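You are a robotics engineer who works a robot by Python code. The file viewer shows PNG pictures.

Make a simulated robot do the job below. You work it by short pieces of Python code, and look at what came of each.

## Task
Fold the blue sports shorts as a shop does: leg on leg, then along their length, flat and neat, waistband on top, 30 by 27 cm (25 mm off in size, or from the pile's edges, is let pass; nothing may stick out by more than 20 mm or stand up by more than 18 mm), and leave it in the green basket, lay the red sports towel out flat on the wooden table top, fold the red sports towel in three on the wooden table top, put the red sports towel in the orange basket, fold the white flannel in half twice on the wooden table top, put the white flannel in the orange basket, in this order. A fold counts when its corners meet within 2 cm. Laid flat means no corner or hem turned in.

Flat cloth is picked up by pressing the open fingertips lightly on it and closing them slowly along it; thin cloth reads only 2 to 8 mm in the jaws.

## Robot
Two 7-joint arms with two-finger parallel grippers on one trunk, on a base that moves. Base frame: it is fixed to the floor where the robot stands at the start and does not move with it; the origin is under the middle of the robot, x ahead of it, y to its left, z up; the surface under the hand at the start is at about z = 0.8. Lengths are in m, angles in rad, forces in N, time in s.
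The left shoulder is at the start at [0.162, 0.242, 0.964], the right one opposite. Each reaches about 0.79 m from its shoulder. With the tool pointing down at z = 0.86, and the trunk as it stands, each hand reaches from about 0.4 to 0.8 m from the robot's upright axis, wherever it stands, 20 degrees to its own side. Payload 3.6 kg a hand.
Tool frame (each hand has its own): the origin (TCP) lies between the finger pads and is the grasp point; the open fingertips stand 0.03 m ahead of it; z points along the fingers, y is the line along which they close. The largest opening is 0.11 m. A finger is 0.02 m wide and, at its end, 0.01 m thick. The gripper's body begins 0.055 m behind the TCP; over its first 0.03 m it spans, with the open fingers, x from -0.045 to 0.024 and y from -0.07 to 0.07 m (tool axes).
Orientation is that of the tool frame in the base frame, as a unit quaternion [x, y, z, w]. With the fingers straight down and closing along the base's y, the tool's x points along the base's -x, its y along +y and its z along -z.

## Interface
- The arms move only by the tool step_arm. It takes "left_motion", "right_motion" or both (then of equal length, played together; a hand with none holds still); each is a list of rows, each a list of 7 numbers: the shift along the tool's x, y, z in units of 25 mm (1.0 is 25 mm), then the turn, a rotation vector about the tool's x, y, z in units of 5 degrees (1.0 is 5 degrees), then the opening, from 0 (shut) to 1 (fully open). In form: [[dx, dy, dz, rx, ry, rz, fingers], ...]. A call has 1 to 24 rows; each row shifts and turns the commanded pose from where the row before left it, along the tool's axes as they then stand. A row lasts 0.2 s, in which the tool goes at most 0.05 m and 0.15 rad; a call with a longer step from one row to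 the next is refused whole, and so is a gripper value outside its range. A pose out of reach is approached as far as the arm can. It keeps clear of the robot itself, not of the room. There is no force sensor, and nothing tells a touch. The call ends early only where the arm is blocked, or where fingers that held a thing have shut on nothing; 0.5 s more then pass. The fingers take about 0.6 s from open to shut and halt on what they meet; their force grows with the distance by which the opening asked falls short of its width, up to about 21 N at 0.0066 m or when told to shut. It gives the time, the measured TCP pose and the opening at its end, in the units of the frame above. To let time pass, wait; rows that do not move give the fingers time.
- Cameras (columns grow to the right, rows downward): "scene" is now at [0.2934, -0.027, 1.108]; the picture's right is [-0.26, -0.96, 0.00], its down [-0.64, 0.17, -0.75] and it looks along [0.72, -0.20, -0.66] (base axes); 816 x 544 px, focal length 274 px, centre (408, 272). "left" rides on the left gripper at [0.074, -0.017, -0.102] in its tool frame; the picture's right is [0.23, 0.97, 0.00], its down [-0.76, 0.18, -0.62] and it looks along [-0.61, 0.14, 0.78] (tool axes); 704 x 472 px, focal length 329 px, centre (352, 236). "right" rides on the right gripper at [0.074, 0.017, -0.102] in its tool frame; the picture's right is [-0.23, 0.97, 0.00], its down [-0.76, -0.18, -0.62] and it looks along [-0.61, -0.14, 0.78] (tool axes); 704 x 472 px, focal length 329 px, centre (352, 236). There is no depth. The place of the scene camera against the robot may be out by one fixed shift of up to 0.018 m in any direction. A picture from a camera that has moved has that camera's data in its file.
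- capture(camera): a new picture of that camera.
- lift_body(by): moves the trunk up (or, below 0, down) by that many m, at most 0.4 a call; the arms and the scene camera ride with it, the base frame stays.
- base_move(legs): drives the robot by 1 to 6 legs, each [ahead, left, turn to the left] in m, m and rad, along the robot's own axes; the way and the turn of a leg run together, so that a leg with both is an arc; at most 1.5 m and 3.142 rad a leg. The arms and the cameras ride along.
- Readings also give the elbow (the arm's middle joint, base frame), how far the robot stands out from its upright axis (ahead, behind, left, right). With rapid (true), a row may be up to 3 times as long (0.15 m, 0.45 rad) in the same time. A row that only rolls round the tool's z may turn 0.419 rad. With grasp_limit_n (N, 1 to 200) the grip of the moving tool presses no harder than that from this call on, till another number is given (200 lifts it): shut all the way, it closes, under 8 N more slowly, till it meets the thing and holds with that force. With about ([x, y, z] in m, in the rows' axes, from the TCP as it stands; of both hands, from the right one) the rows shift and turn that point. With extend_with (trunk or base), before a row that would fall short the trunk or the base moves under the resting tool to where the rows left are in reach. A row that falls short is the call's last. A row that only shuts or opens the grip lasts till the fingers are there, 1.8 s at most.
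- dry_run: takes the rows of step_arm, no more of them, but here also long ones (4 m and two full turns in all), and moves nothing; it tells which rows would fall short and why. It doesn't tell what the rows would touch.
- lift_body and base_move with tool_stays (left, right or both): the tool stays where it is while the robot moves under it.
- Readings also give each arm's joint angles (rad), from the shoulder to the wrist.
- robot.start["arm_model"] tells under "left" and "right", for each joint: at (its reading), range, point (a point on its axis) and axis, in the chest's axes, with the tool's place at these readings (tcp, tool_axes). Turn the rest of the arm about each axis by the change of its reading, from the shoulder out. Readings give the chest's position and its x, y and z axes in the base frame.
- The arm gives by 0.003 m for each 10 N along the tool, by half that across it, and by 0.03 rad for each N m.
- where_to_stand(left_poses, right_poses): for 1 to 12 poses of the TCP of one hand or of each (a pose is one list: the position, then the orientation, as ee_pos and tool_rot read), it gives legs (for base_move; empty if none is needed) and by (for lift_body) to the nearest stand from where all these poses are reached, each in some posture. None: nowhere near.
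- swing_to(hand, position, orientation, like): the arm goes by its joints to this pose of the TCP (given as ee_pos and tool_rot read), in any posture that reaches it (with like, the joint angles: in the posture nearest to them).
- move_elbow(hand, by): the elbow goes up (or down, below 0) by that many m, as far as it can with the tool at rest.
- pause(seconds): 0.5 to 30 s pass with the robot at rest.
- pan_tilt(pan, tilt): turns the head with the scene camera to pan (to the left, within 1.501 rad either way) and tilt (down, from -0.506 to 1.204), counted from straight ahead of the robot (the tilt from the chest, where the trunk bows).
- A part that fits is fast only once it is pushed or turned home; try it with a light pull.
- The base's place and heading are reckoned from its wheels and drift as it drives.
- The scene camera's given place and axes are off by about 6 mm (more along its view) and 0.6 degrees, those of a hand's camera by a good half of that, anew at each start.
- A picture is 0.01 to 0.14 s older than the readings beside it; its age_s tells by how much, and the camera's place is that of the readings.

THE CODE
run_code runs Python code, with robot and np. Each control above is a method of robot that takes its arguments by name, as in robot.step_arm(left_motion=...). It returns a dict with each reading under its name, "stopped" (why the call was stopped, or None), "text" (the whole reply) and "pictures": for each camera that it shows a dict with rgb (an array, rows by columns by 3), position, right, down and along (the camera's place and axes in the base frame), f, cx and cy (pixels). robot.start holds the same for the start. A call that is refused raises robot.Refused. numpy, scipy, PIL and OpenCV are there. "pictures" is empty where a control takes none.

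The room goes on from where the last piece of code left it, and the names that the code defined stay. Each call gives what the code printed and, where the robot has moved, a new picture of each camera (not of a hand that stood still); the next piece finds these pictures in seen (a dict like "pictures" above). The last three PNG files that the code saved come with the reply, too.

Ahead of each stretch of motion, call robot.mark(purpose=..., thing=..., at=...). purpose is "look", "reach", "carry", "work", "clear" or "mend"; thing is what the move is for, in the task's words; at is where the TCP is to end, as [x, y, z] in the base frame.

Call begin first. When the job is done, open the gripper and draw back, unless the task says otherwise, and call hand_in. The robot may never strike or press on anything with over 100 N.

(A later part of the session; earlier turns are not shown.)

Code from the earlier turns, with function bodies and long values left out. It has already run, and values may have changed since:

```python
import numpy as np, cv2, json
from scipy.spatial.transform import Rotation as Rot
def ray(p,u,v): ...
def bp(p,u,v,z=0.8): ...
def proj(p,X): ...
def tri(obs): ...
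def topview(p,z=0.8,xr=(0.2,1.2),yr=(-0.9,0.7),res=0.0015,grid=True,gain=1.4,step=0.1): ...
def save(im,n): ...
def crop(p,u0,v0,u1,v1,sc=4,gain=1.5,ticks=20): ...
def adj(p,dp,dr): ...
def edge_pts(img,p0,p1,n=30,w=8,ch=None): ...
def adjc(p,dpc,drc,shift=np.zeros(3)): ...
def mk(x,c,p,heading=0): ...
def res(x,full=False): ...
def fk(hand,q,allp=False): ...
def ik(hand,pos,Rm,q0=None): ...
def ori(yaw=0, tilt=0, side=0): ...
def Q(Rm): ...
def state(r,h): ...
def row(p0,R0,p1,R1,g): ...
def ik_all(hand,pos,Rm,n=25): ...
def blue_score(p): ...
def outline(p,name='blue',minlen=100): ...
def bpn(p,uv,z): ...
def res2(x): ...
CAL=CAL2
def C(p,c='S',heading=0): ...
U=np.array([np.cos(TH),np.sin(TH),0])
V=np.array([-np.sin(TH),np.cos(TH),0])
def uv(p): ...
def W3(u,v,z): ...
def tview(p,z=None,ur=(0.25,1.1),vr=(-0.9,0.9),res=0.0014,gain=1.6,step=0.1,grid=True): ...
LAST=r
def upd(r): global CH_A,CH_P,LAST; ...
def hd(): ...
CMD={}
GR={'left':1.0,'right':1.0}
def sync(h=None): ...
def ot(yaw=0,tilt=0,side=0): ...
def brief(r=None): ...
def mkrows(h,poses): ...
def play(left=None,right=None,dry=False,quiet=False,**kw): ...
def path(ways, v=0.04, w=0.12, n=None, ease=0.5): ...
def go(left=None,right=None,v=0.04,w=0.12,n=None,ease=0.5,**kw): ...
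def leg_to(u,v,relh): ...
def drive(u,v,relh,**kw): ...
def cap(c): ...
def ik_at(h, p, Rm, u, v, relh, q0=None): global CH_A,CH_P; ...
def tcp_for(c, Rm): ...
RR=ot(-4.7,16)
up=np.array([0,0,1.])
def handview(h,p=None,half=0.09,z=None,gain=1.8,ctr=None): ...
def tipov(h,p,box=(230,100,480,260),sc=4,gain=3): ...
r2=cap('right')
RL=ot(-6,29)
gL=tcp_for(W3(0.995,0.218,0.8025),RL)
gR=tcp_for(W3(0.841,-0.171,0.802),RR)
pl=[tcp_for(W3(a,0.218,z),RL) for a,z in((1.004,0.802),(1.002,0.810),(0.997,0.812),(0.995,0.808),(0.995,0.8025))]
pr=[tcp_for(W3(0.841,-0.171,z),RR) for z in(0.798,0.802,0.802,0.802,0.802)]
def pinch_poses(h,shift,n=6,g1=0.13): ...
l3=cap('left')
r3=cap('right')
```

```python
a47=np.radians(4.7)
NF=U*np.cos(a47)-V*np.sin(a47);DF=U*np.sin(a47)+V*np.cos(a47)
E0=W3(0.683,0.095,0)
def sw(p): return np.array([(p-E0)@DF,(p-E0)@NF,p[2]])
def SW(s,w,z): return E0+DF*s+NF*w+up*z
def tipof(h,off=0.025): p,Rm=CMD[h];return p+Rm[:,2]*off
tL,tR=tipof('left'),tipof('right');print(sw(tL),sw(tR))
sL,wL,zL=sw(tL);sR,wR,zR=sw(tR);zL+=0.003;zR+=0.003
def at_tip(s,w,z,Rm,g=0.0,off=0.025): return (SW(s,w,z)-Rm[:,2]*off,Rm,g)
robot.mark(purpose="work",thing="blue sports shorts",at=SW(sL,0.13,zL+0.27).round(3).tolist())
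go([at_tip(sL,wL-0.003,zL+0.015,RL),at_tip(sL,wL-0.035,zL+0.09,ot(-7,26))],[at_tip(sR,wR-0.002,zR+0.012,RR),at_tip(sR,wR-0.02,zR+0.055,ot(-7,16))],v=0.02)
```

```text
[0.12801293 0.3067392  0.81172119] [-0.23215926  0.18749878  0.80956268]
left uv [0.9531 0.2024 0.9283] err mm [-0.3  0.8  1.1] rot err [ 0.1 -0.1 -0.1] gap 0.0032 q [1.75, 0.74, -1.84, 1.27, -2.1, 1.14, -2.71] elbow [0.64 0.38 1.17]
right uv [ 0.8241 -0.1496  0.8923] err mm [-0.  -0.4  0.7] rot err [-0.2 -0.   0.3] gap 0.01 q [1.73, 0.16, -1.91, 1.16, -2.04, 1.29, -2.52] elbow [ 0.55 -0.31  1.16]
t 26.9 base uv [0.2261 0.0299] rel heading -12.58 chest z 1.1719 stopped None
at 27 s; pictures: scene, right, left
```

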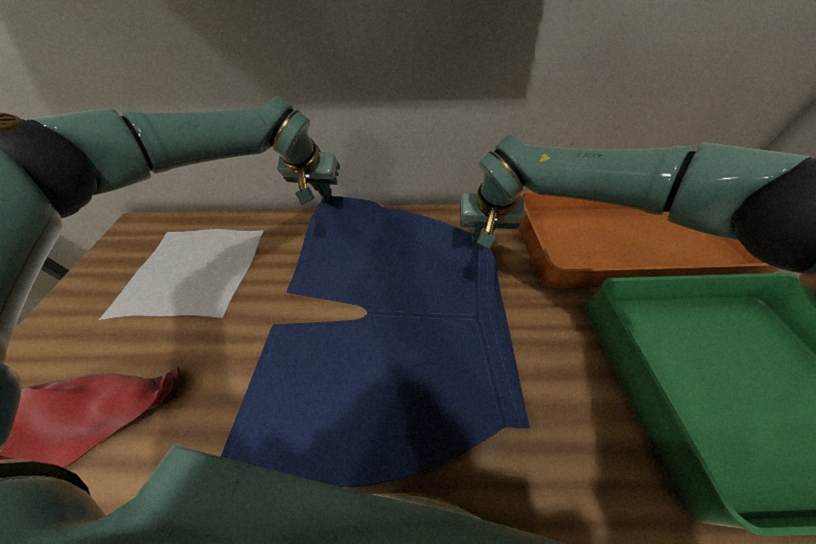

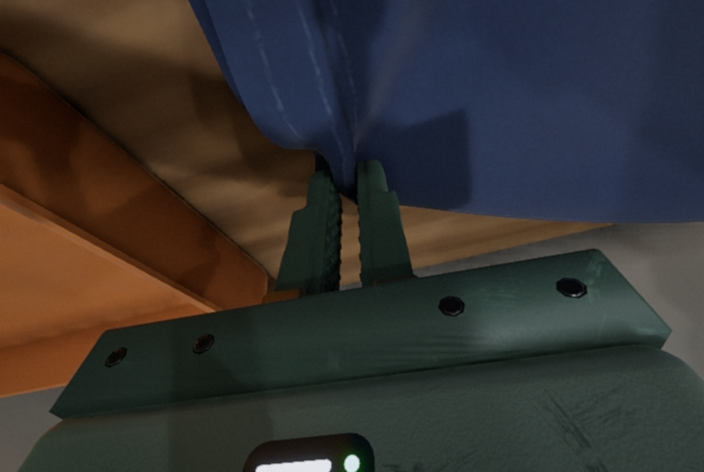

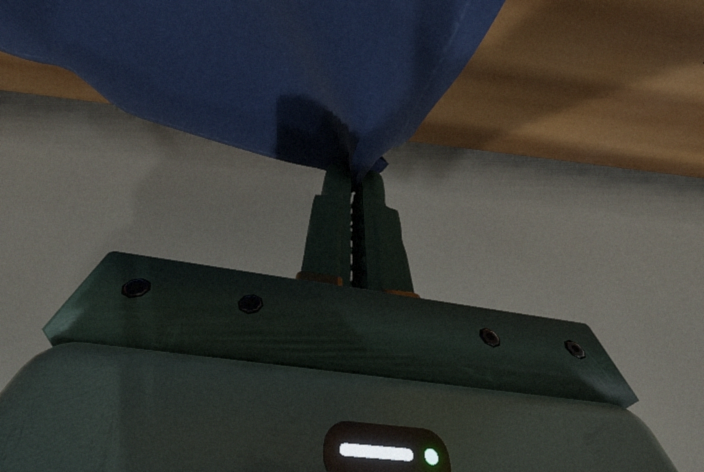

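```python
Z0=0.806
go([at_tip(sL,0.205,Z0+0.185,ot(-10,24)),at_tip(sL,0.13,Z0+0.255,ot(-12,22))],[at_tip(sR,0.125,Z0+0.112,ot(-10,18)),at_tip(sR,0.078,Z0+0.152,ot(-12,20))],v=0.028)
c_=SW(sR-0.54,0,0);b=LAST['robot x, y, heading']
nb=c_+Rot.from_euler('z',15.7,degrees=True).apply(np.array([b[0],b[1],0])-c_);print(uv(nb))
for t in(10,20,25,30):
    pl=at_tip(sL,-0.30,Z0+0.012,ot(-4.7,t));pr=at_tip(sR,-0.18,Z0+0.012,ot(-4.7,t))
    print(t,ik_at('left',pl[0],pl[1],*uv(nb)[:2],3.1),ik_at('right',pr[0],pr[1],*uv(nb)[:2],3.1))
```

```text
left uv [0.8138 0.2136 1.0847] err mm [-0.1 -0.3  0.5] rot err [ 0.1 -0.3  0. ] gap 0.0032 q [2.19, 1.05, -1.85, 1.9, -2.1, 1.62, -2.76] elbow [0.57 0.46 1.24]
right uv [ 0.7331 -0.1408  0.9815] err mm [-0.3  0.2  0. ] rot err [-0.1 -0.1  0.1] gap 0.01 q [1.97, 0.35, -1.89, 1.76, -2.18, 1.47, -2.12] elbow [ 0.52 -0.37  1.23]
t 29.5 base uv [0.2261 0.0299] rel heading -12.58 chest z 1.1723 stopped None
[ 0.05017181 -0.10285033  0.        ]
10 (array([ 1.76,  1.37, -2.17,  2.31, -2.47,  1.24, -2.52]), np.float64(0.0), np.float64(0.0), array([0.19, 0.45, 1.16])) (array([ 1.68,  0.29, -1.97,  1.88, -2.36,  1.47, -1.73]), np.float64(0.0), np.float64(0.0), array([ 0.45, -0.39,  1.14]))
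20 (array([ 1.72,  1.46, -2.21,  2.39, -2.72,  1.12, -2.36]), np.float64(0.0), np.float64(0.0), array([0.16, 0.45, 1.15])) (array([ 1.68,  0.26, -2.02,  1.98, -2.62,  1.56, -1.57]), np.float64(0.0), np.float64(0.0), array([ 0.45, -0.38,  1.14]))
25 (array([ 1.27,  1.51, -1.8 ,  2.42, -2.86,  1.08, -2.31]), np.float64(0.0), np.float64(0.0), array([0.14, 0.46, 1.14])) (array([ 1.68,  0.23, -2.06,  2.01, -2.74,  1.62, -1.5 ]), np.float64(0.0), np.float64(0.0), array([ 0.45, -0.37,  1.14]))
30 (array([-0.45,  1.21,  0.05,  2.42, -2.86,  1.19, -2.72]), np.float64(3.2), np.float64(2.0), array([0.06, 0.43, 1.06])) (array([ 1.68,  0.19, -2.1 ,  2.04, -2.86,  1.69, -1.45]), np.float64(0.0), np.float64(0.0), array([ 0.45, -0.36,  1.14]))
at 30 s; pictures: scene, right, left
```

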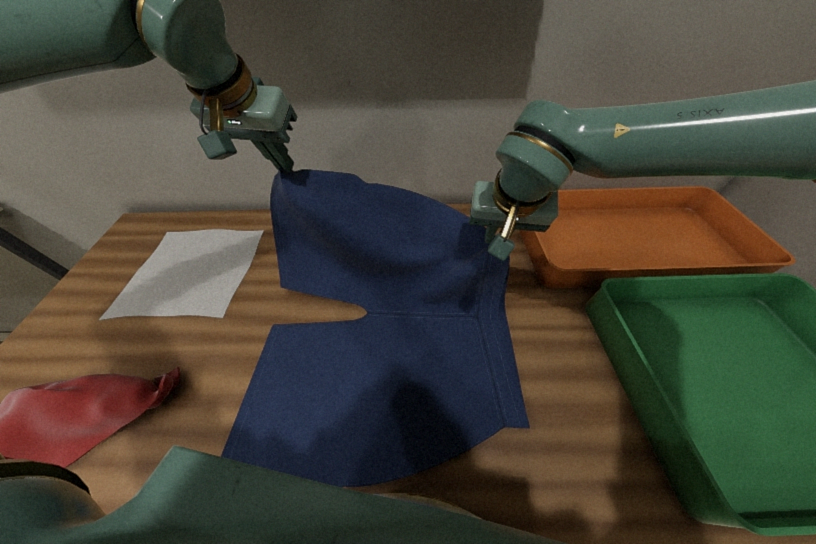

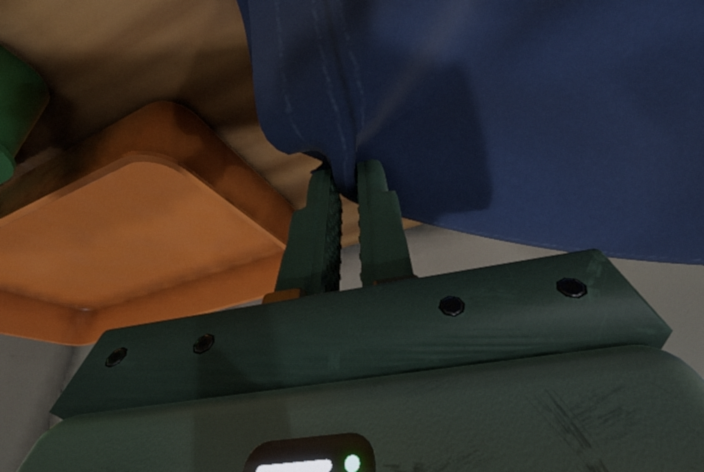

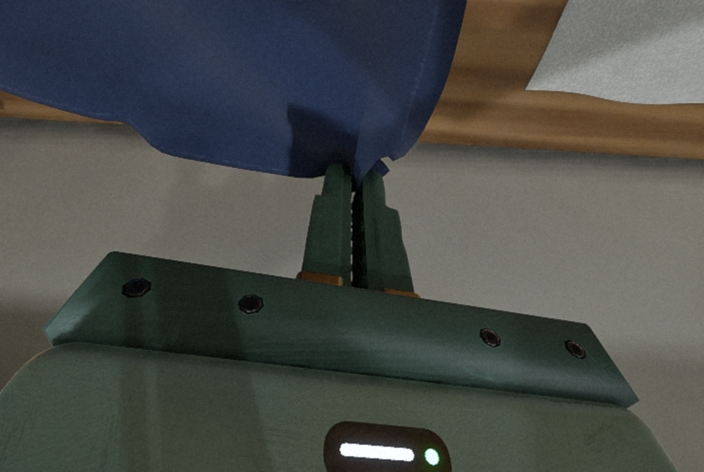

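```python
robot.mark(purpose="work",thing="blue sports shorts",at=SW(sL,-0.13,Z0+0.277).round(3).tolist())
drive(uv(nb)[0],uv(nb)[1],3.1)
print(sw(tipof('left')),sw(tipof('right')))
s2=cap('scene');save(tview(s2,vr=(-0.4,0.5),res=0.0009),'t1.png')
```

```text
left uv [0.5692 0.2376 1.0852] err mm [0. 0. 0.] rot err [0. 0. 0.] gap 0.0032 q [2.19, 1.05, -1.85, 1.9, -2.1, 1.62, -2.76] elbow [0.27 0.41 1.24]
right uv [ 0.5885 -0.1258  0.9816] err mm [0. 0. 0.] rot err [0. 0. 0.] gap 0.01 q [1.97, 0.35, -1.89, 1.76, -2.18, 1.47, -2.12] elbow [ 0.45 -0.4   1.23]
t 31.7 base uv [ 0.0573 -0.0982] rel heading 3.46 chest z 1.1723 stopped None
[ 0.1343154  -0.11577977  1.06205323] [-0.22657231 -0.06752795  0.95814585]
at 32 s; pictures: scene, right, left, t1.png
```

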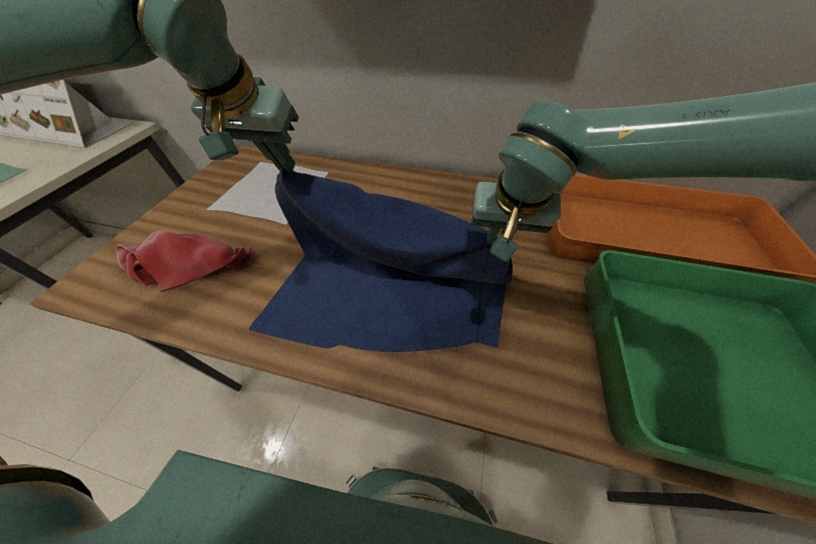

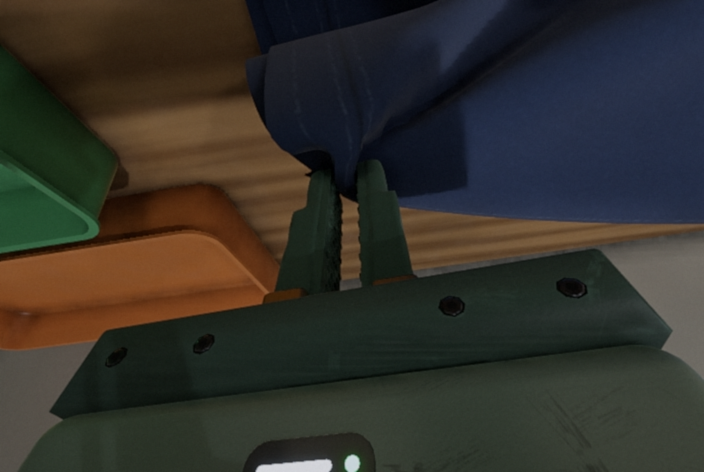

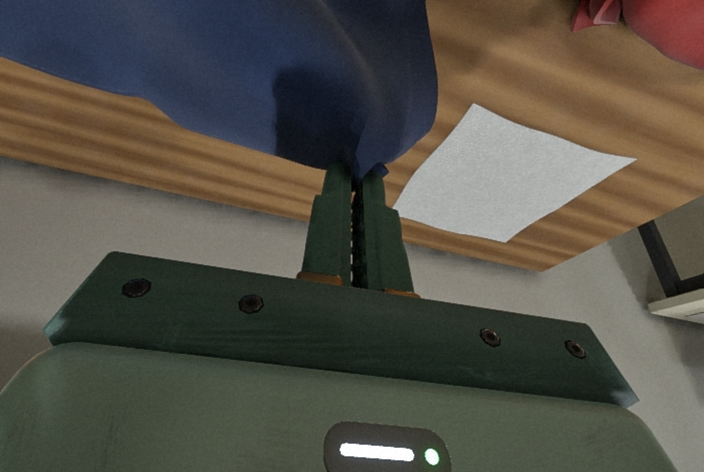

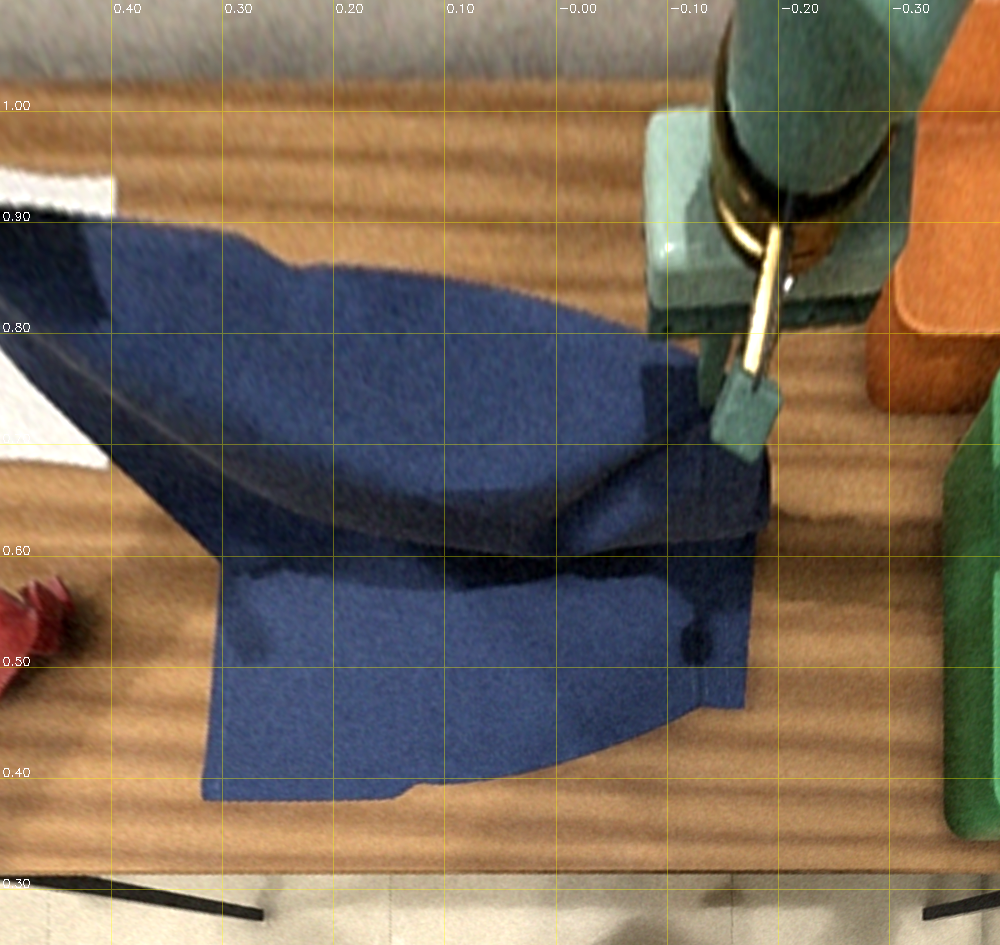

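```python
save(np.vstack([tipov('left',s2,(240,130,340,200),8,2.2),tipov('right',s2,(450,200,550,270),8,2.2)]),'b.png')
l4=cap('left');r4=cap('right')
print('flannel from left cam',[uv(bp(l4,*a,0.803)).round(4) for a in((474,103),(637,158),(507,242))])
save(tview(s2,z=0.7975,ur=(0.6,1.05),vr=(0.3,0.85),res=0.0008),'t1.png')
```

```text
flannel from left cam [array([0.6822, 0.3976, 0.803 ]), array([0.684 , 0.6486, 0.803 ]), array([0.9404, 0.645 , 0.803 ])]
at 34 s; pictures: b.png, t1.png
```

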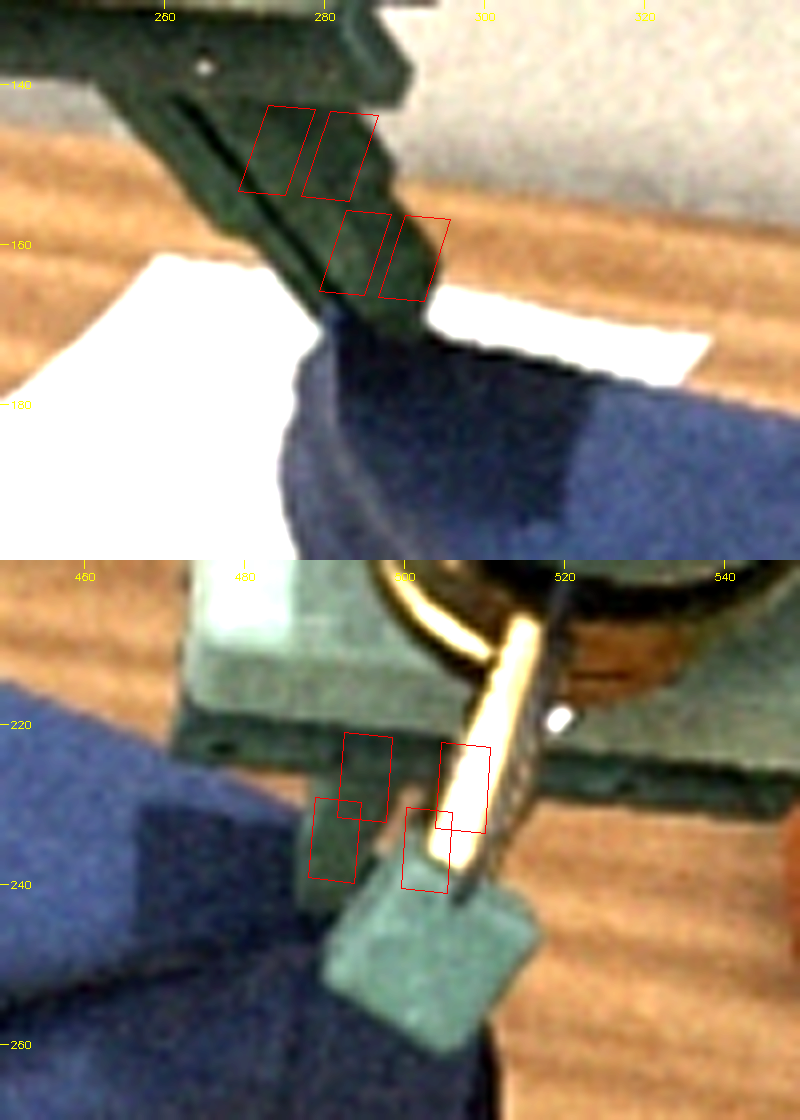

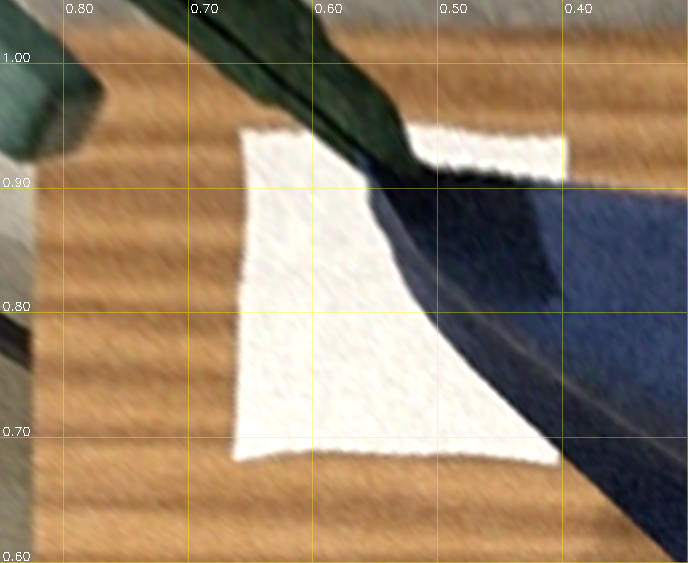

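```python
CAL[22]+=0.007;ZT=0.8045
sL,sR=0.137,-0.228
wl=[at_tip(sL,-0.195,Z0+0.165,ot(0,26)),at_tip(sL,-0.245,Z0+0.085,ot(-3,26)),at_tip(sL,-0.265,Z0+0.04,ot(-4.7,25))]
wr=[at_tip(sR,-0.112,Z0+0.105,ot(0,26)),at_tip(sR,-0.138,Z0+0.06,ot(-3,29)),at_tip(sR,-0.15,Z0+0.035,ot(-4.7,29))]
go(wl,wr,v=0.025,dry=True)
```

```text
DRY every row is in reach
at 34 s; pictures: scene
```

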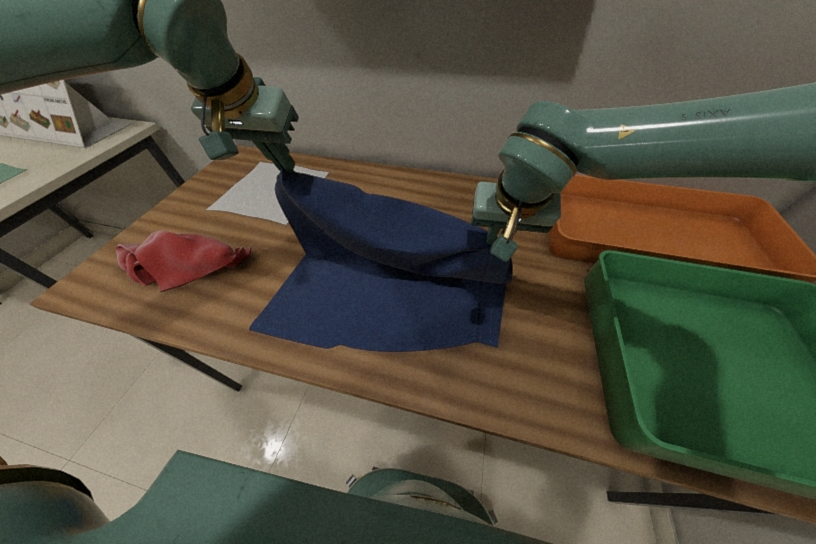

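```python
robot.mark(purpose="work",thing="blue sports shorts",at=wl[-1][0].round(3).tolist())
go(wl,wr,v=0.025)
s3=cap('scene');save(tview(s3,ur=(0.28,0.8),vr=(-0.3,0.45),res=0.0007,gain=2.2),'t1.png')
```

```text
left uv [0.4202 0.2547 0.8684] err mm [ 0.6  0.6 -0.3] rot err [-0.  -0.2  0.1] gap 0.0032 q [1.71, 1.47, -2.1, 2.39, -2.7, 1.12, -2.39] elbow [0.16 0.46 1.15]
right uv [ 0.5029 -0.1192  0.864 ] err mm [ 0.2 -0.2  1.1] rot err [0.1 0.2 0.1] gap 0.01 q [1.78, 0.22, -2.1, 2.01, -2.7, 1.57, -1.47] elbow [ 0.46 -0.36  1.17]
t 37.0 base uv [ 0.0575 -0.0979] rel heading 3.46 chest z 1.1722 stopped None
at 37 s; pictures: scene, right, left, t1.png
```

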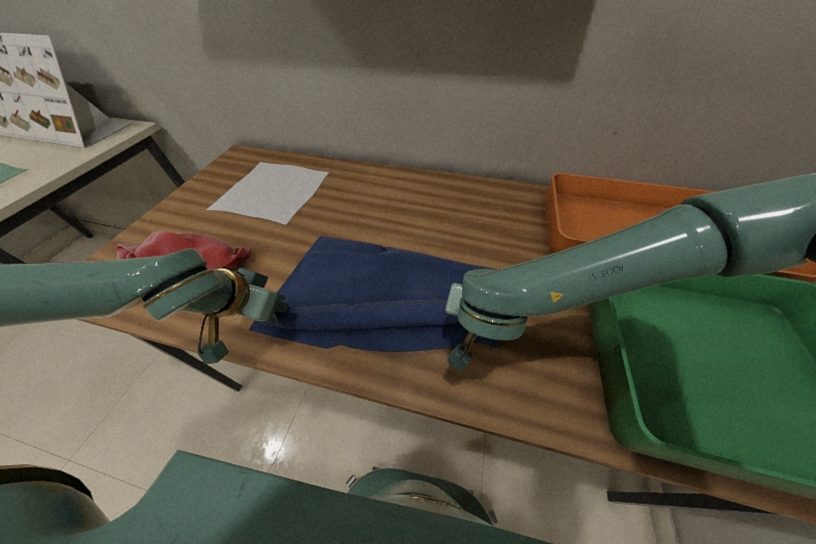

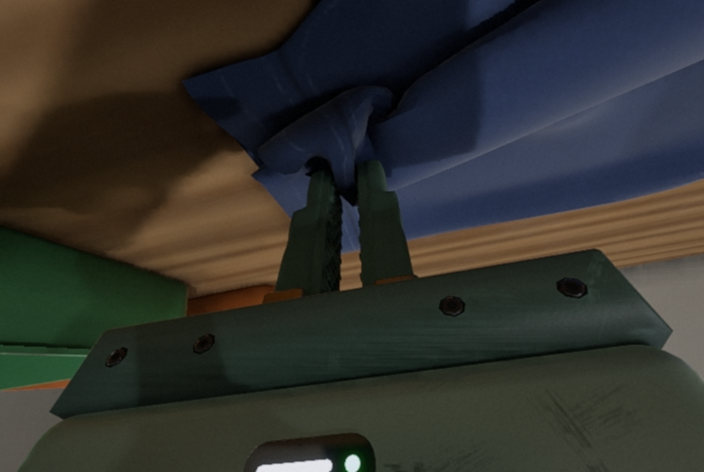

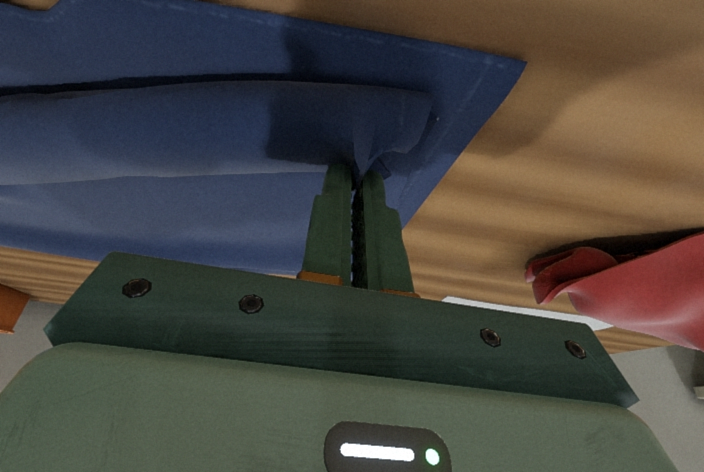

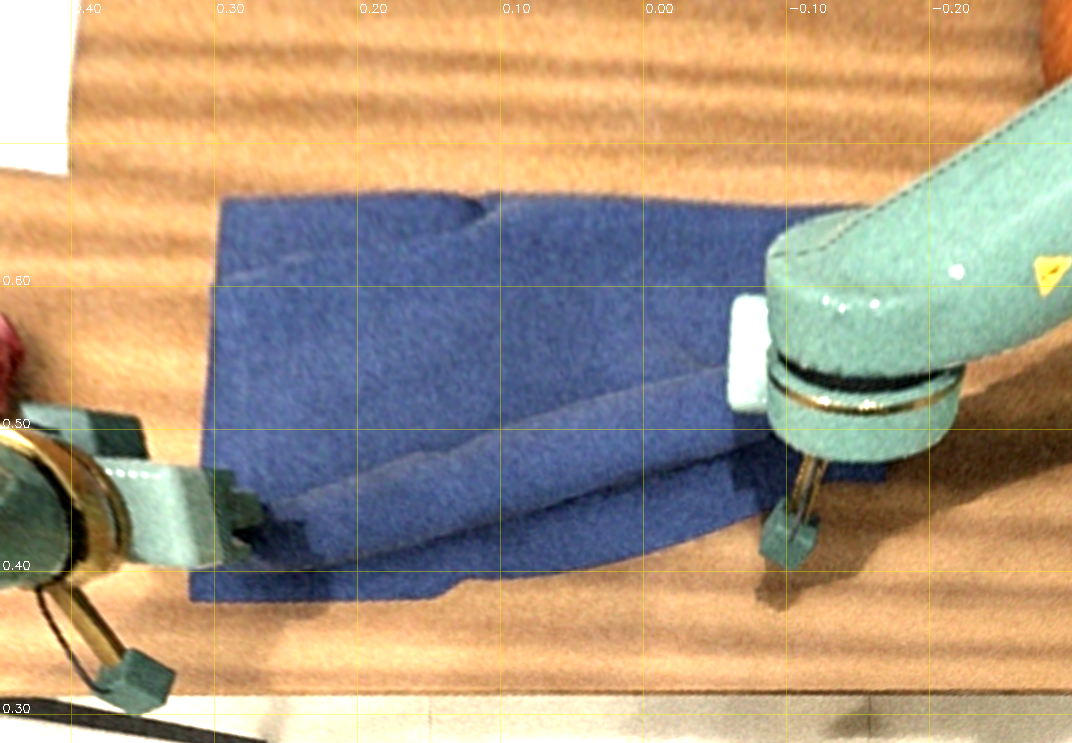

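```python
def follow(h,poses,u,v,relh,q0=None):
    q=LAST[h+'_joint angles'] if q0 is None else q0;out=[]
    for p,Rm,*_ in poses:
        q,e,er,el=ik_at(h,p,Rm,u,v,relh,q);out.append((q.tolist(),float(e),float(er),el.tolist()))
    return out
for (ub,vb,rh) in((0.0575,-0.098,3.5),(-0.03,-0.05,0),(-0.1,-0.05,0),(-0.15,0,-4)):
  for T in(45,55):
    pl=[at_tip(sL,-0.03,Z0+0.255,ot(-4.7,35)),at_tip(sL,-0.1,Z0+0.19,ot(-4.7,T)),at_tip(sL,-0.18,Z0+0.11,ot(-4.7,T)),at_tip(sL,-0.25,Z0+0.04,ot(-4.7,T))]
    pr=[at_tip(sR,-0.01,Z0+0.16,ot(-4.7,35)),at_tip(sR,-0.06,Z0+0.11,ot(-4.7,T)),at_tip(sR,-0.1,Z0+0.075,ot(-4.7,T)),at_tip(sR,-0.14,Z0+0.04,ot(-4.7,T))]
    a=follow('left',pl,ub,vb,rh);b=follow('right',pr,ub,vb,rh)
    print(ub,T,'L',[x[1:3] for x in a],a[-1][0],a[-1][3],'\n        R',[x[1:3] for x in b],b[-1][0],b[-1][3])
```

```text
0.0575 45 L [(0.0, 0.0), (0.0, 0.0), (0.0, 0.0), (5.1, 3.3)] [-0.41, 0.89, 0.17, 2.39, -2.86, 1.08, -3.0] [0.03, 0.39, 0.99] 
        R [(0.0, 0.0), (0.0, 0.0), (0.0, 0.0), (0.0, 0.0)] [1.95, -0.05, -2.39, 2.05, -2.86, 1.59, -1.05] [0.45, -0.28, 1.22]
0.0575 55 L [(0.0, 0.0), (0.0, 0.0), (5.0, 3.2), (5.8, 3.7)] [-0.52, 0.76, 0.21, 2.36, -2.86, 0.78, -3.0] [-0.01, 0.36, 0.98] 
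        R [(0.0, 0.0), (0.0, 0.0), (0.0, 0.0), (1.4, 0.7)] [2.02, -0.31, -2.57, 2.04, -2.86, 1.63, -0.78] [0.43, -0.21, 1.23]
-0.03 45 L [(0.0, 0.0), (0.0, 0.0), (0.0, 0.0), (9.5, 6.6)] [0.17, 1.13, -0.4, 2.22, -2.86, 1.09, -2.67] [0.08, 0.47, 1.03] 
        R [(0.0, 0.0), (0.0, 0.0), (0.0, 0.0), (0.0, 0.0)] [1.89, 0.14, -2.34, 1.83, -2.86, 1.35, -1.29] [0.36, -0.32, 1.2]
-0.03 55 L [(0.0, 0.0), (0.0, 0.0), (8.8, 6.3), (11.9, 8.2)] [-0.16, 0.78, -0.0, 2.21, -2.86, 0.91, -3.0] [0.01, 0.41, 0.95] 
        R [(0.0, 0.0), (0.0, 0.0), (0.0, 0.0), (4.8, 3.2)] [1.99, -0.1, -2.57, 1.83, -2.86, 1.36, -0.97] [0.35, -0.25, 1.23]
-0.1 45 L [(4.6, 2.3), (0.0, 0.0), (0.0, 0.0), (4.6, 3.4)] [1.01, 1.16, -1.26, 2.01, -2.86, 0.99, -2.36] [0.1, 0.47, 1.08] 
        R [(0.0, 0.0), (0.0, 0.0), (0.0, 0.0), (0.0, 0.0)] [1.69, 0.24, -2.09, 1.55, -2.86, 1.29, -1.64] [0.28, -0.34, 1.14]
-0.1 55 L [(4.6, 2.3), (0.0, 0.0), (4.3, 3.3), (9.6, 7.3)] [0.17, 0.78, -0.21, 2.0, -2.86, 0.95, -3.0] [0.01, 0.41, 0.94] 
        R [(0.0, 0.0), (0.0, 0.0), (0.0, 0.0), (0.4, 0.3)] [1.92, -0.05, -2.57, 1.59, -2.86, 1.17, -1.04] [0.29, -0.26, 1.2]
-0.15 45 L [(10.2, 4.3), (0.0, 0.0), (0.0, 0.0), (4.6, 3.5)] [1.59, 1.03, -1.93, 1.9, -2.86, 0.95, -2.01] [0.14, 0.48, 1.13] 
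        R [(21.5, 4.4), (22.6, 4.2), (43.4, 8.4), (61.6, 12.2)] [1.42, -0.36, -1.18, 0.03, -2.86, 0.97, -2.66] [0.19, -0.13, 1.09]
-0.15 55 L [(10.2, 4.3), (0.0, 0.0), (4.6, 3.6), (13.2, 10.3)] [0.41, 0.87, -0.47, 1.9, -2.86, 0.94, -2.8] [0.04, 0.46, 0.97] 
        R [(21.5, 4.4), (38.0, 6.0), (58.4, 9.6), (74.9, 13.0)] [1.33, -0.4, -1.59, 0.03, -2.86, 0.83, -2.21] [0.17, -0.12, 1.06]
at 37 s; pictures: none, as the robot has not moved
```

```python
l5=cap('left');r5=cap('right')
save(np.vstack([crop(s3,240,220,520,370,5,3)[:, :1400],crop(l5,0,40,467,260,3,2.2)[:,:1400]]),'a.png')
for side in(-30,-15,0,15,30):
  for T in(40,50):
    pl=[at_tip(sL,-0.03,Z0+0.255,ot(-4.7,35)),at_tip(sL,-0.1,Z0+0.19,ot(-4.7,T,side/2)),at_tip(sL,-0.18,Z0+0.11,ot(-4.7,T,side)),at_tip(sL,-0.25,Z0+0.04,ot(-4.7,T,side))]
    a=follow('left',pl,0.0575,-0.098,3.5)
    print(side,T,'L',[x[1:3] for x in a],a[-1][0],a[-1][3])
```

```text
-30 40 L [(0.0, 0.0), (0.0, 0.0), (10.6, 6.2), (0.0, 0.0)] [-0.57, 1.97, -0.22, 2.07, -2.05, -0.33, -2.3] [0.2, 0.44, 1.24]
-30 50 L [(0.0, 0.0), (0.0, 0.0), (9.6, 5.4), (0.0, 0.0)] [0.66, 1.61, -1.29, 2.07, -2.86, -0.2, -1.87] [0.12, 0.46, 1.16]
-15 40 L [(0.0, 0.0), (0.0, 0.0), (0.0, 0.0), (0.0, 0.0)] [1.61, 1.62, -2.11, 2.27, -2.58, 0.45, -2.37] [0.11, 0.46, 1.15]
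-15 50 L [(0.0, 0.0), (0.0, 0.0), (0.0, 0.0), (5.5, 1.9)] [2.01, 1.71, -2.57, 2.26, -2.86, 0.29, -2.18] [0.08, 0.46, 1.14]
0 40 L [(0.0, 0.0), (0.0, 0.0), (0.0, 0.0), (4.1, 2.6)] [-0.34, 1.03, 0.09, 2.39, -2.86, 1.17, -2.89] [0.06, 0.41, 1.02]
0 50 L [(0.0, 0.0), (0.0, 0.0), (3.3, 2.2), (5.7, 3.6)] [-0.48, 0.82, 0.2, 2.38, -2.86, 0.93, -3.0] [0.01, 0.38, 0.99]
15 40 L [(0.0, 0.0), (0.0, 0.0), (5.4, 3.5), (21.1, 13.6)] [2.14, 1.24, -2.57, 2.39, -2.86, 1.21, -2.06] [0.22, 0.44, 1.19]
15 50 L [(0.0, 0.0), (0.0, 0.0), (17.9, 11.7), (26.2, 16.7)] [-0.49, 0.82, 0.25, 2.38, -2.86, 0.97, -3.0] [0.0, 0.37, 0.99]
30 40 L [(0.0, 0.0), (0.0, 0.0), (7.7, 4.4), (25.8, 14.0)] [2.04, 0.64, -2.57, 2.32, -2.86, 1.72, -1.66] [0.37, 0.34, 1.23]
30 50 L [(0.0, 0.0), (0.6, 0.4), (20.6, 11.6), (40.0, 20.5)] [2.03, 0.52, -2.57, 2.31, -2.86, 1.81, -1.51] [0.39, 0.3, 1.23]
at 37 s; pictures: a.png
```

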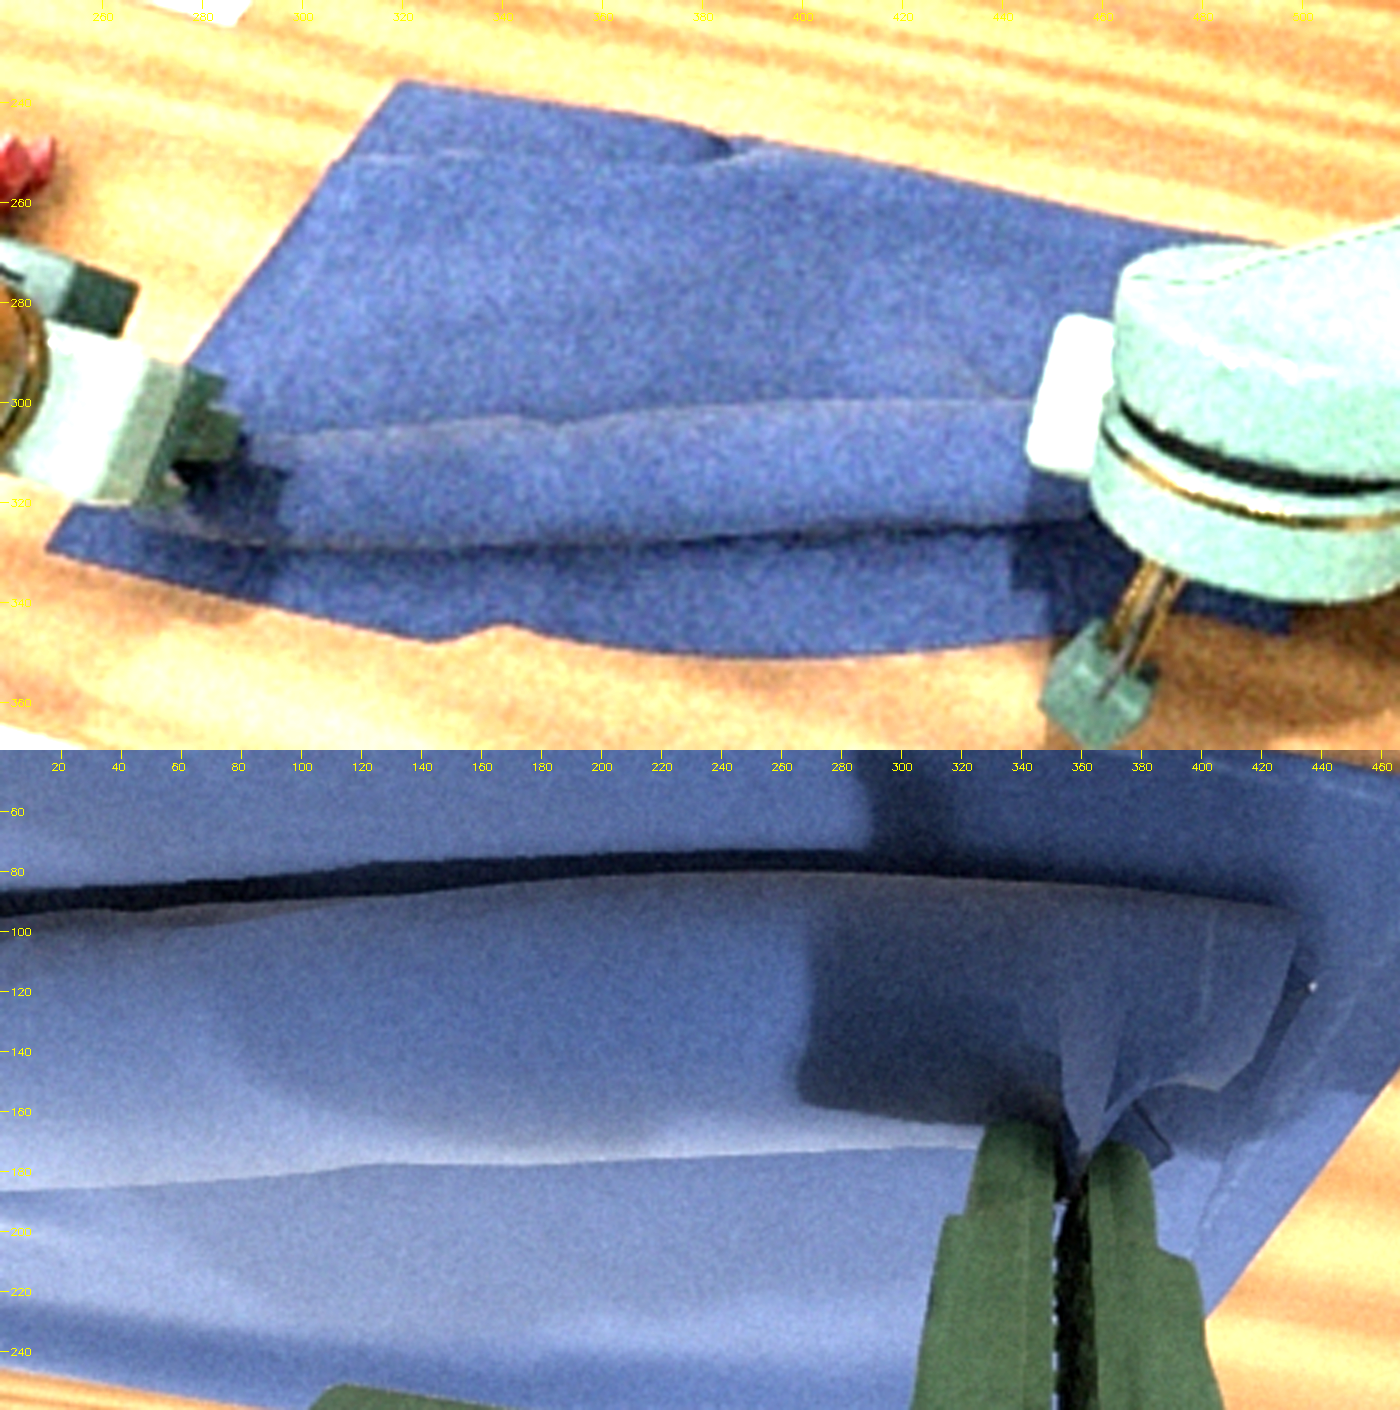

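```python
robot.mark(purpose="mend",thing="blue sports shorts",at=SW(sL,0.05,Z0+0.28).round(3).tolist())
wl=[at_tip(sL,-0.14,Z0+0.155,ot(-4.7,36,-5)),at_tip(sL,-0.02,Z0+0.255,ot(-4.7,48,-5)),at_tip(sL,0.045,Z0+0.275,ot(-4.7,52,-5))]
wr=[at_tip(sR,-0.075,Z0+0.105,ot(-4.7,38)),at_tip(sR,-0.005,Z0+0.165,ot(-4.7,48)),at_tip(sR,0.035,Z0+0.172,ot(-4.7,52))]
wl2=[at_tip(sL,-0.02,Z0+0.258,ot(-4.7,55,-8)),at_tip(sL,-0.12,Z0+0.15,ot(-4.7,55,-12)),at_tip(sL,-0.21,Z0+0.05,ot(-4.7,48,-15))]
wr2=[at_tip(sR,-0.01,Z0+0.16,ot(-4.7,55)),at_tip(sR,-0.07,Z0+0.10,ot(-4.7,55)),at_tip(sR,-0.125,Z0+0.042,ot(-4.7,52))]
r=go(wl+wl2,wr+wr2,v=0.03,dry=True)
if 'every row' in r['text']:
    go(wl,wr,v=0.03)
    s3=cap('scene');save(tview(s3,ur=(0.28,0.9),vr=(-0.3,0.45),res=0.0007,gain=2.2),'t1.png')
```

```text
DRY every row is in reach
left uv [0.7192 0.2332 1.0961] err mm [-0.5  1.6 -0.2] rot err [-0.   0.1 -0.1] gap 0.0032 q [1.99, 0.93, -1.8, 1.57, -2.08, 0.84, -2.72] elbow [0.31 0.39 1.22]
right uv [ 0.6801 -0.1337  0.9936] err mm [ 0.6 -0.2  0.2] rot err [-0.   0.2  0.2] gap 0.01 q [1.98, 0.26, -2.08, 1.7, -2.76, 1.44, -1.68] elbow [ 0.45 -0.37  1.23]
t 41.3 base uv [ 0.0575 -0.0979] rel heading 3.46 chest z 1.1719 stopped None
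at 41 s; pictures: scene, right, left, t1.png
```

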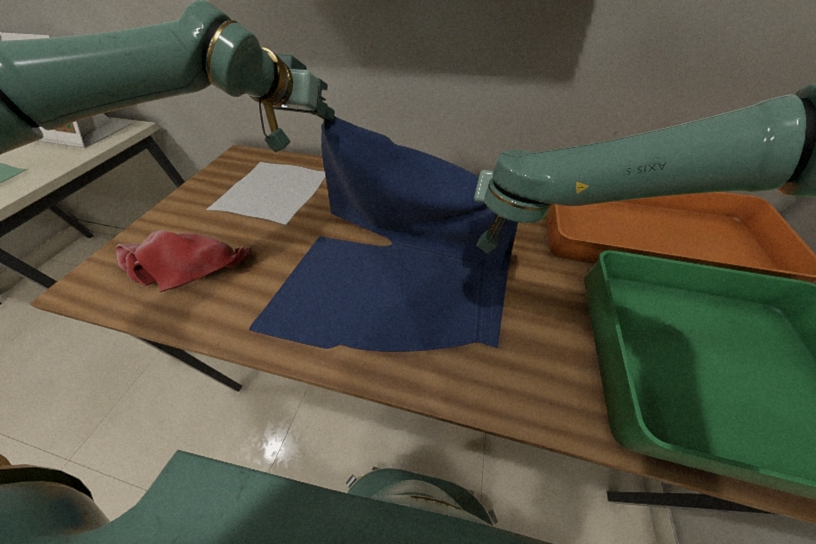

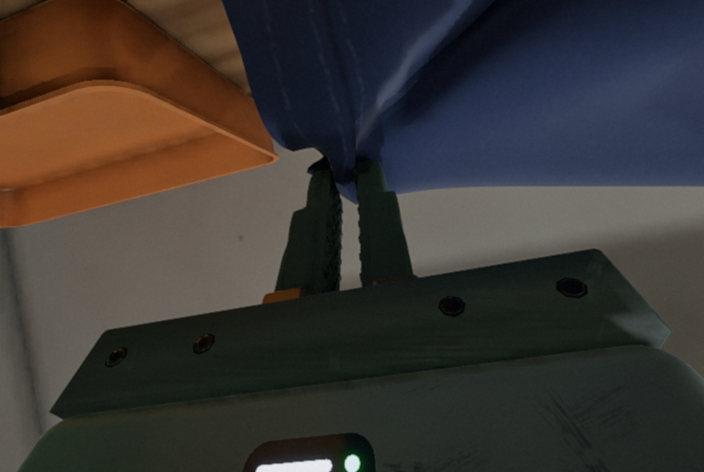

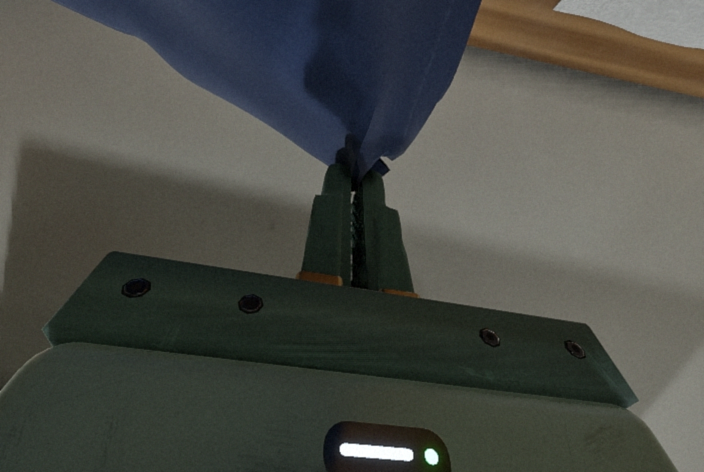

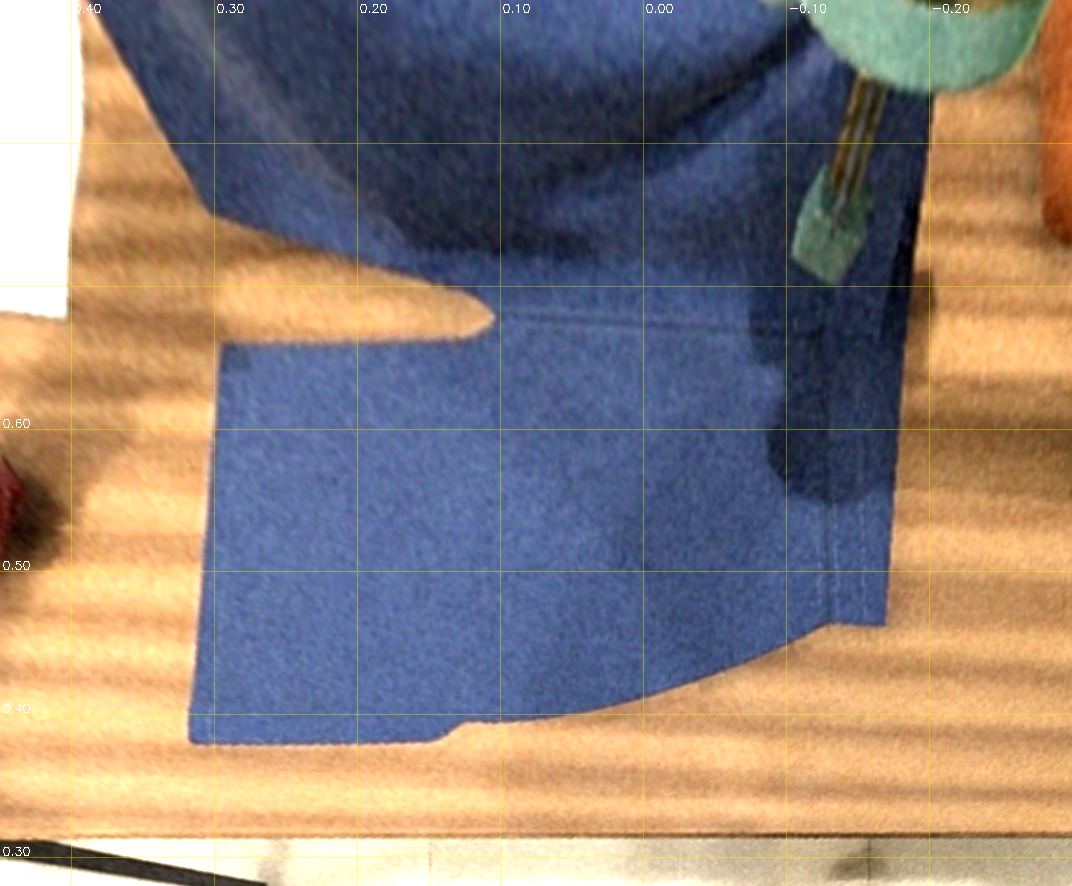

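```python
wl2=[at_tip(sL,-0.008,Z0+0.255,ot(-4.7,55,-8)),at_tip(sL,-0.117,Z0+0.15,ot(-4.7,55,-12)),at_tip(sL,-0.208,Z0+0.05,ot(-4.7,48,-15))]
wr2=[at_tip(sR,0.0,Z0+0.16,ot(-4.7,55)),at_tip(sR,-0.065,Z0+0.10,ot(-4.7,55)),at_tip(sR,-0.12,Z0+0.044,ot(-4.7,52))]
robot.mark(purpose="work",thing="blue sports shorts",at=wl2[-1][0].round(3).tolist())
go(wl2,wr2,v=0.025)
s3=cap('scene');save(tview(s3,ur=(0.28,0.8),vr=(-0.3,0.45),res=0.0007,gain=2.2),'t1.png')
```

```text
left uv [0.47   0.2579 0.8727] err mm [0.4 1.4 0.5] rot err [ 0.5  0.2 -0.3] gap 0.0032 q [1.51, 1.54, -2.0, 2.2, -2.88, 0.36, -2.05] elbow [0.14 0.46 1.15]
right uv [ 0.5254 -0.1212  0.8658] err mm [ 0.3 -0.4  0.4] rot err [-0.1  0.3  0.2] gap 0.01 q [2.04, -0.21, -2.53, 2.02, -2.86, 1.55, -0.86] elbow [ 0.44 -0.24  1.23]
t 46.4 base uv [ 0.0575 -0.0979] rel heading 3.46 chest z 1.1708 stopped None
at 46 s; pictures: scene, right, left, t1.png
```

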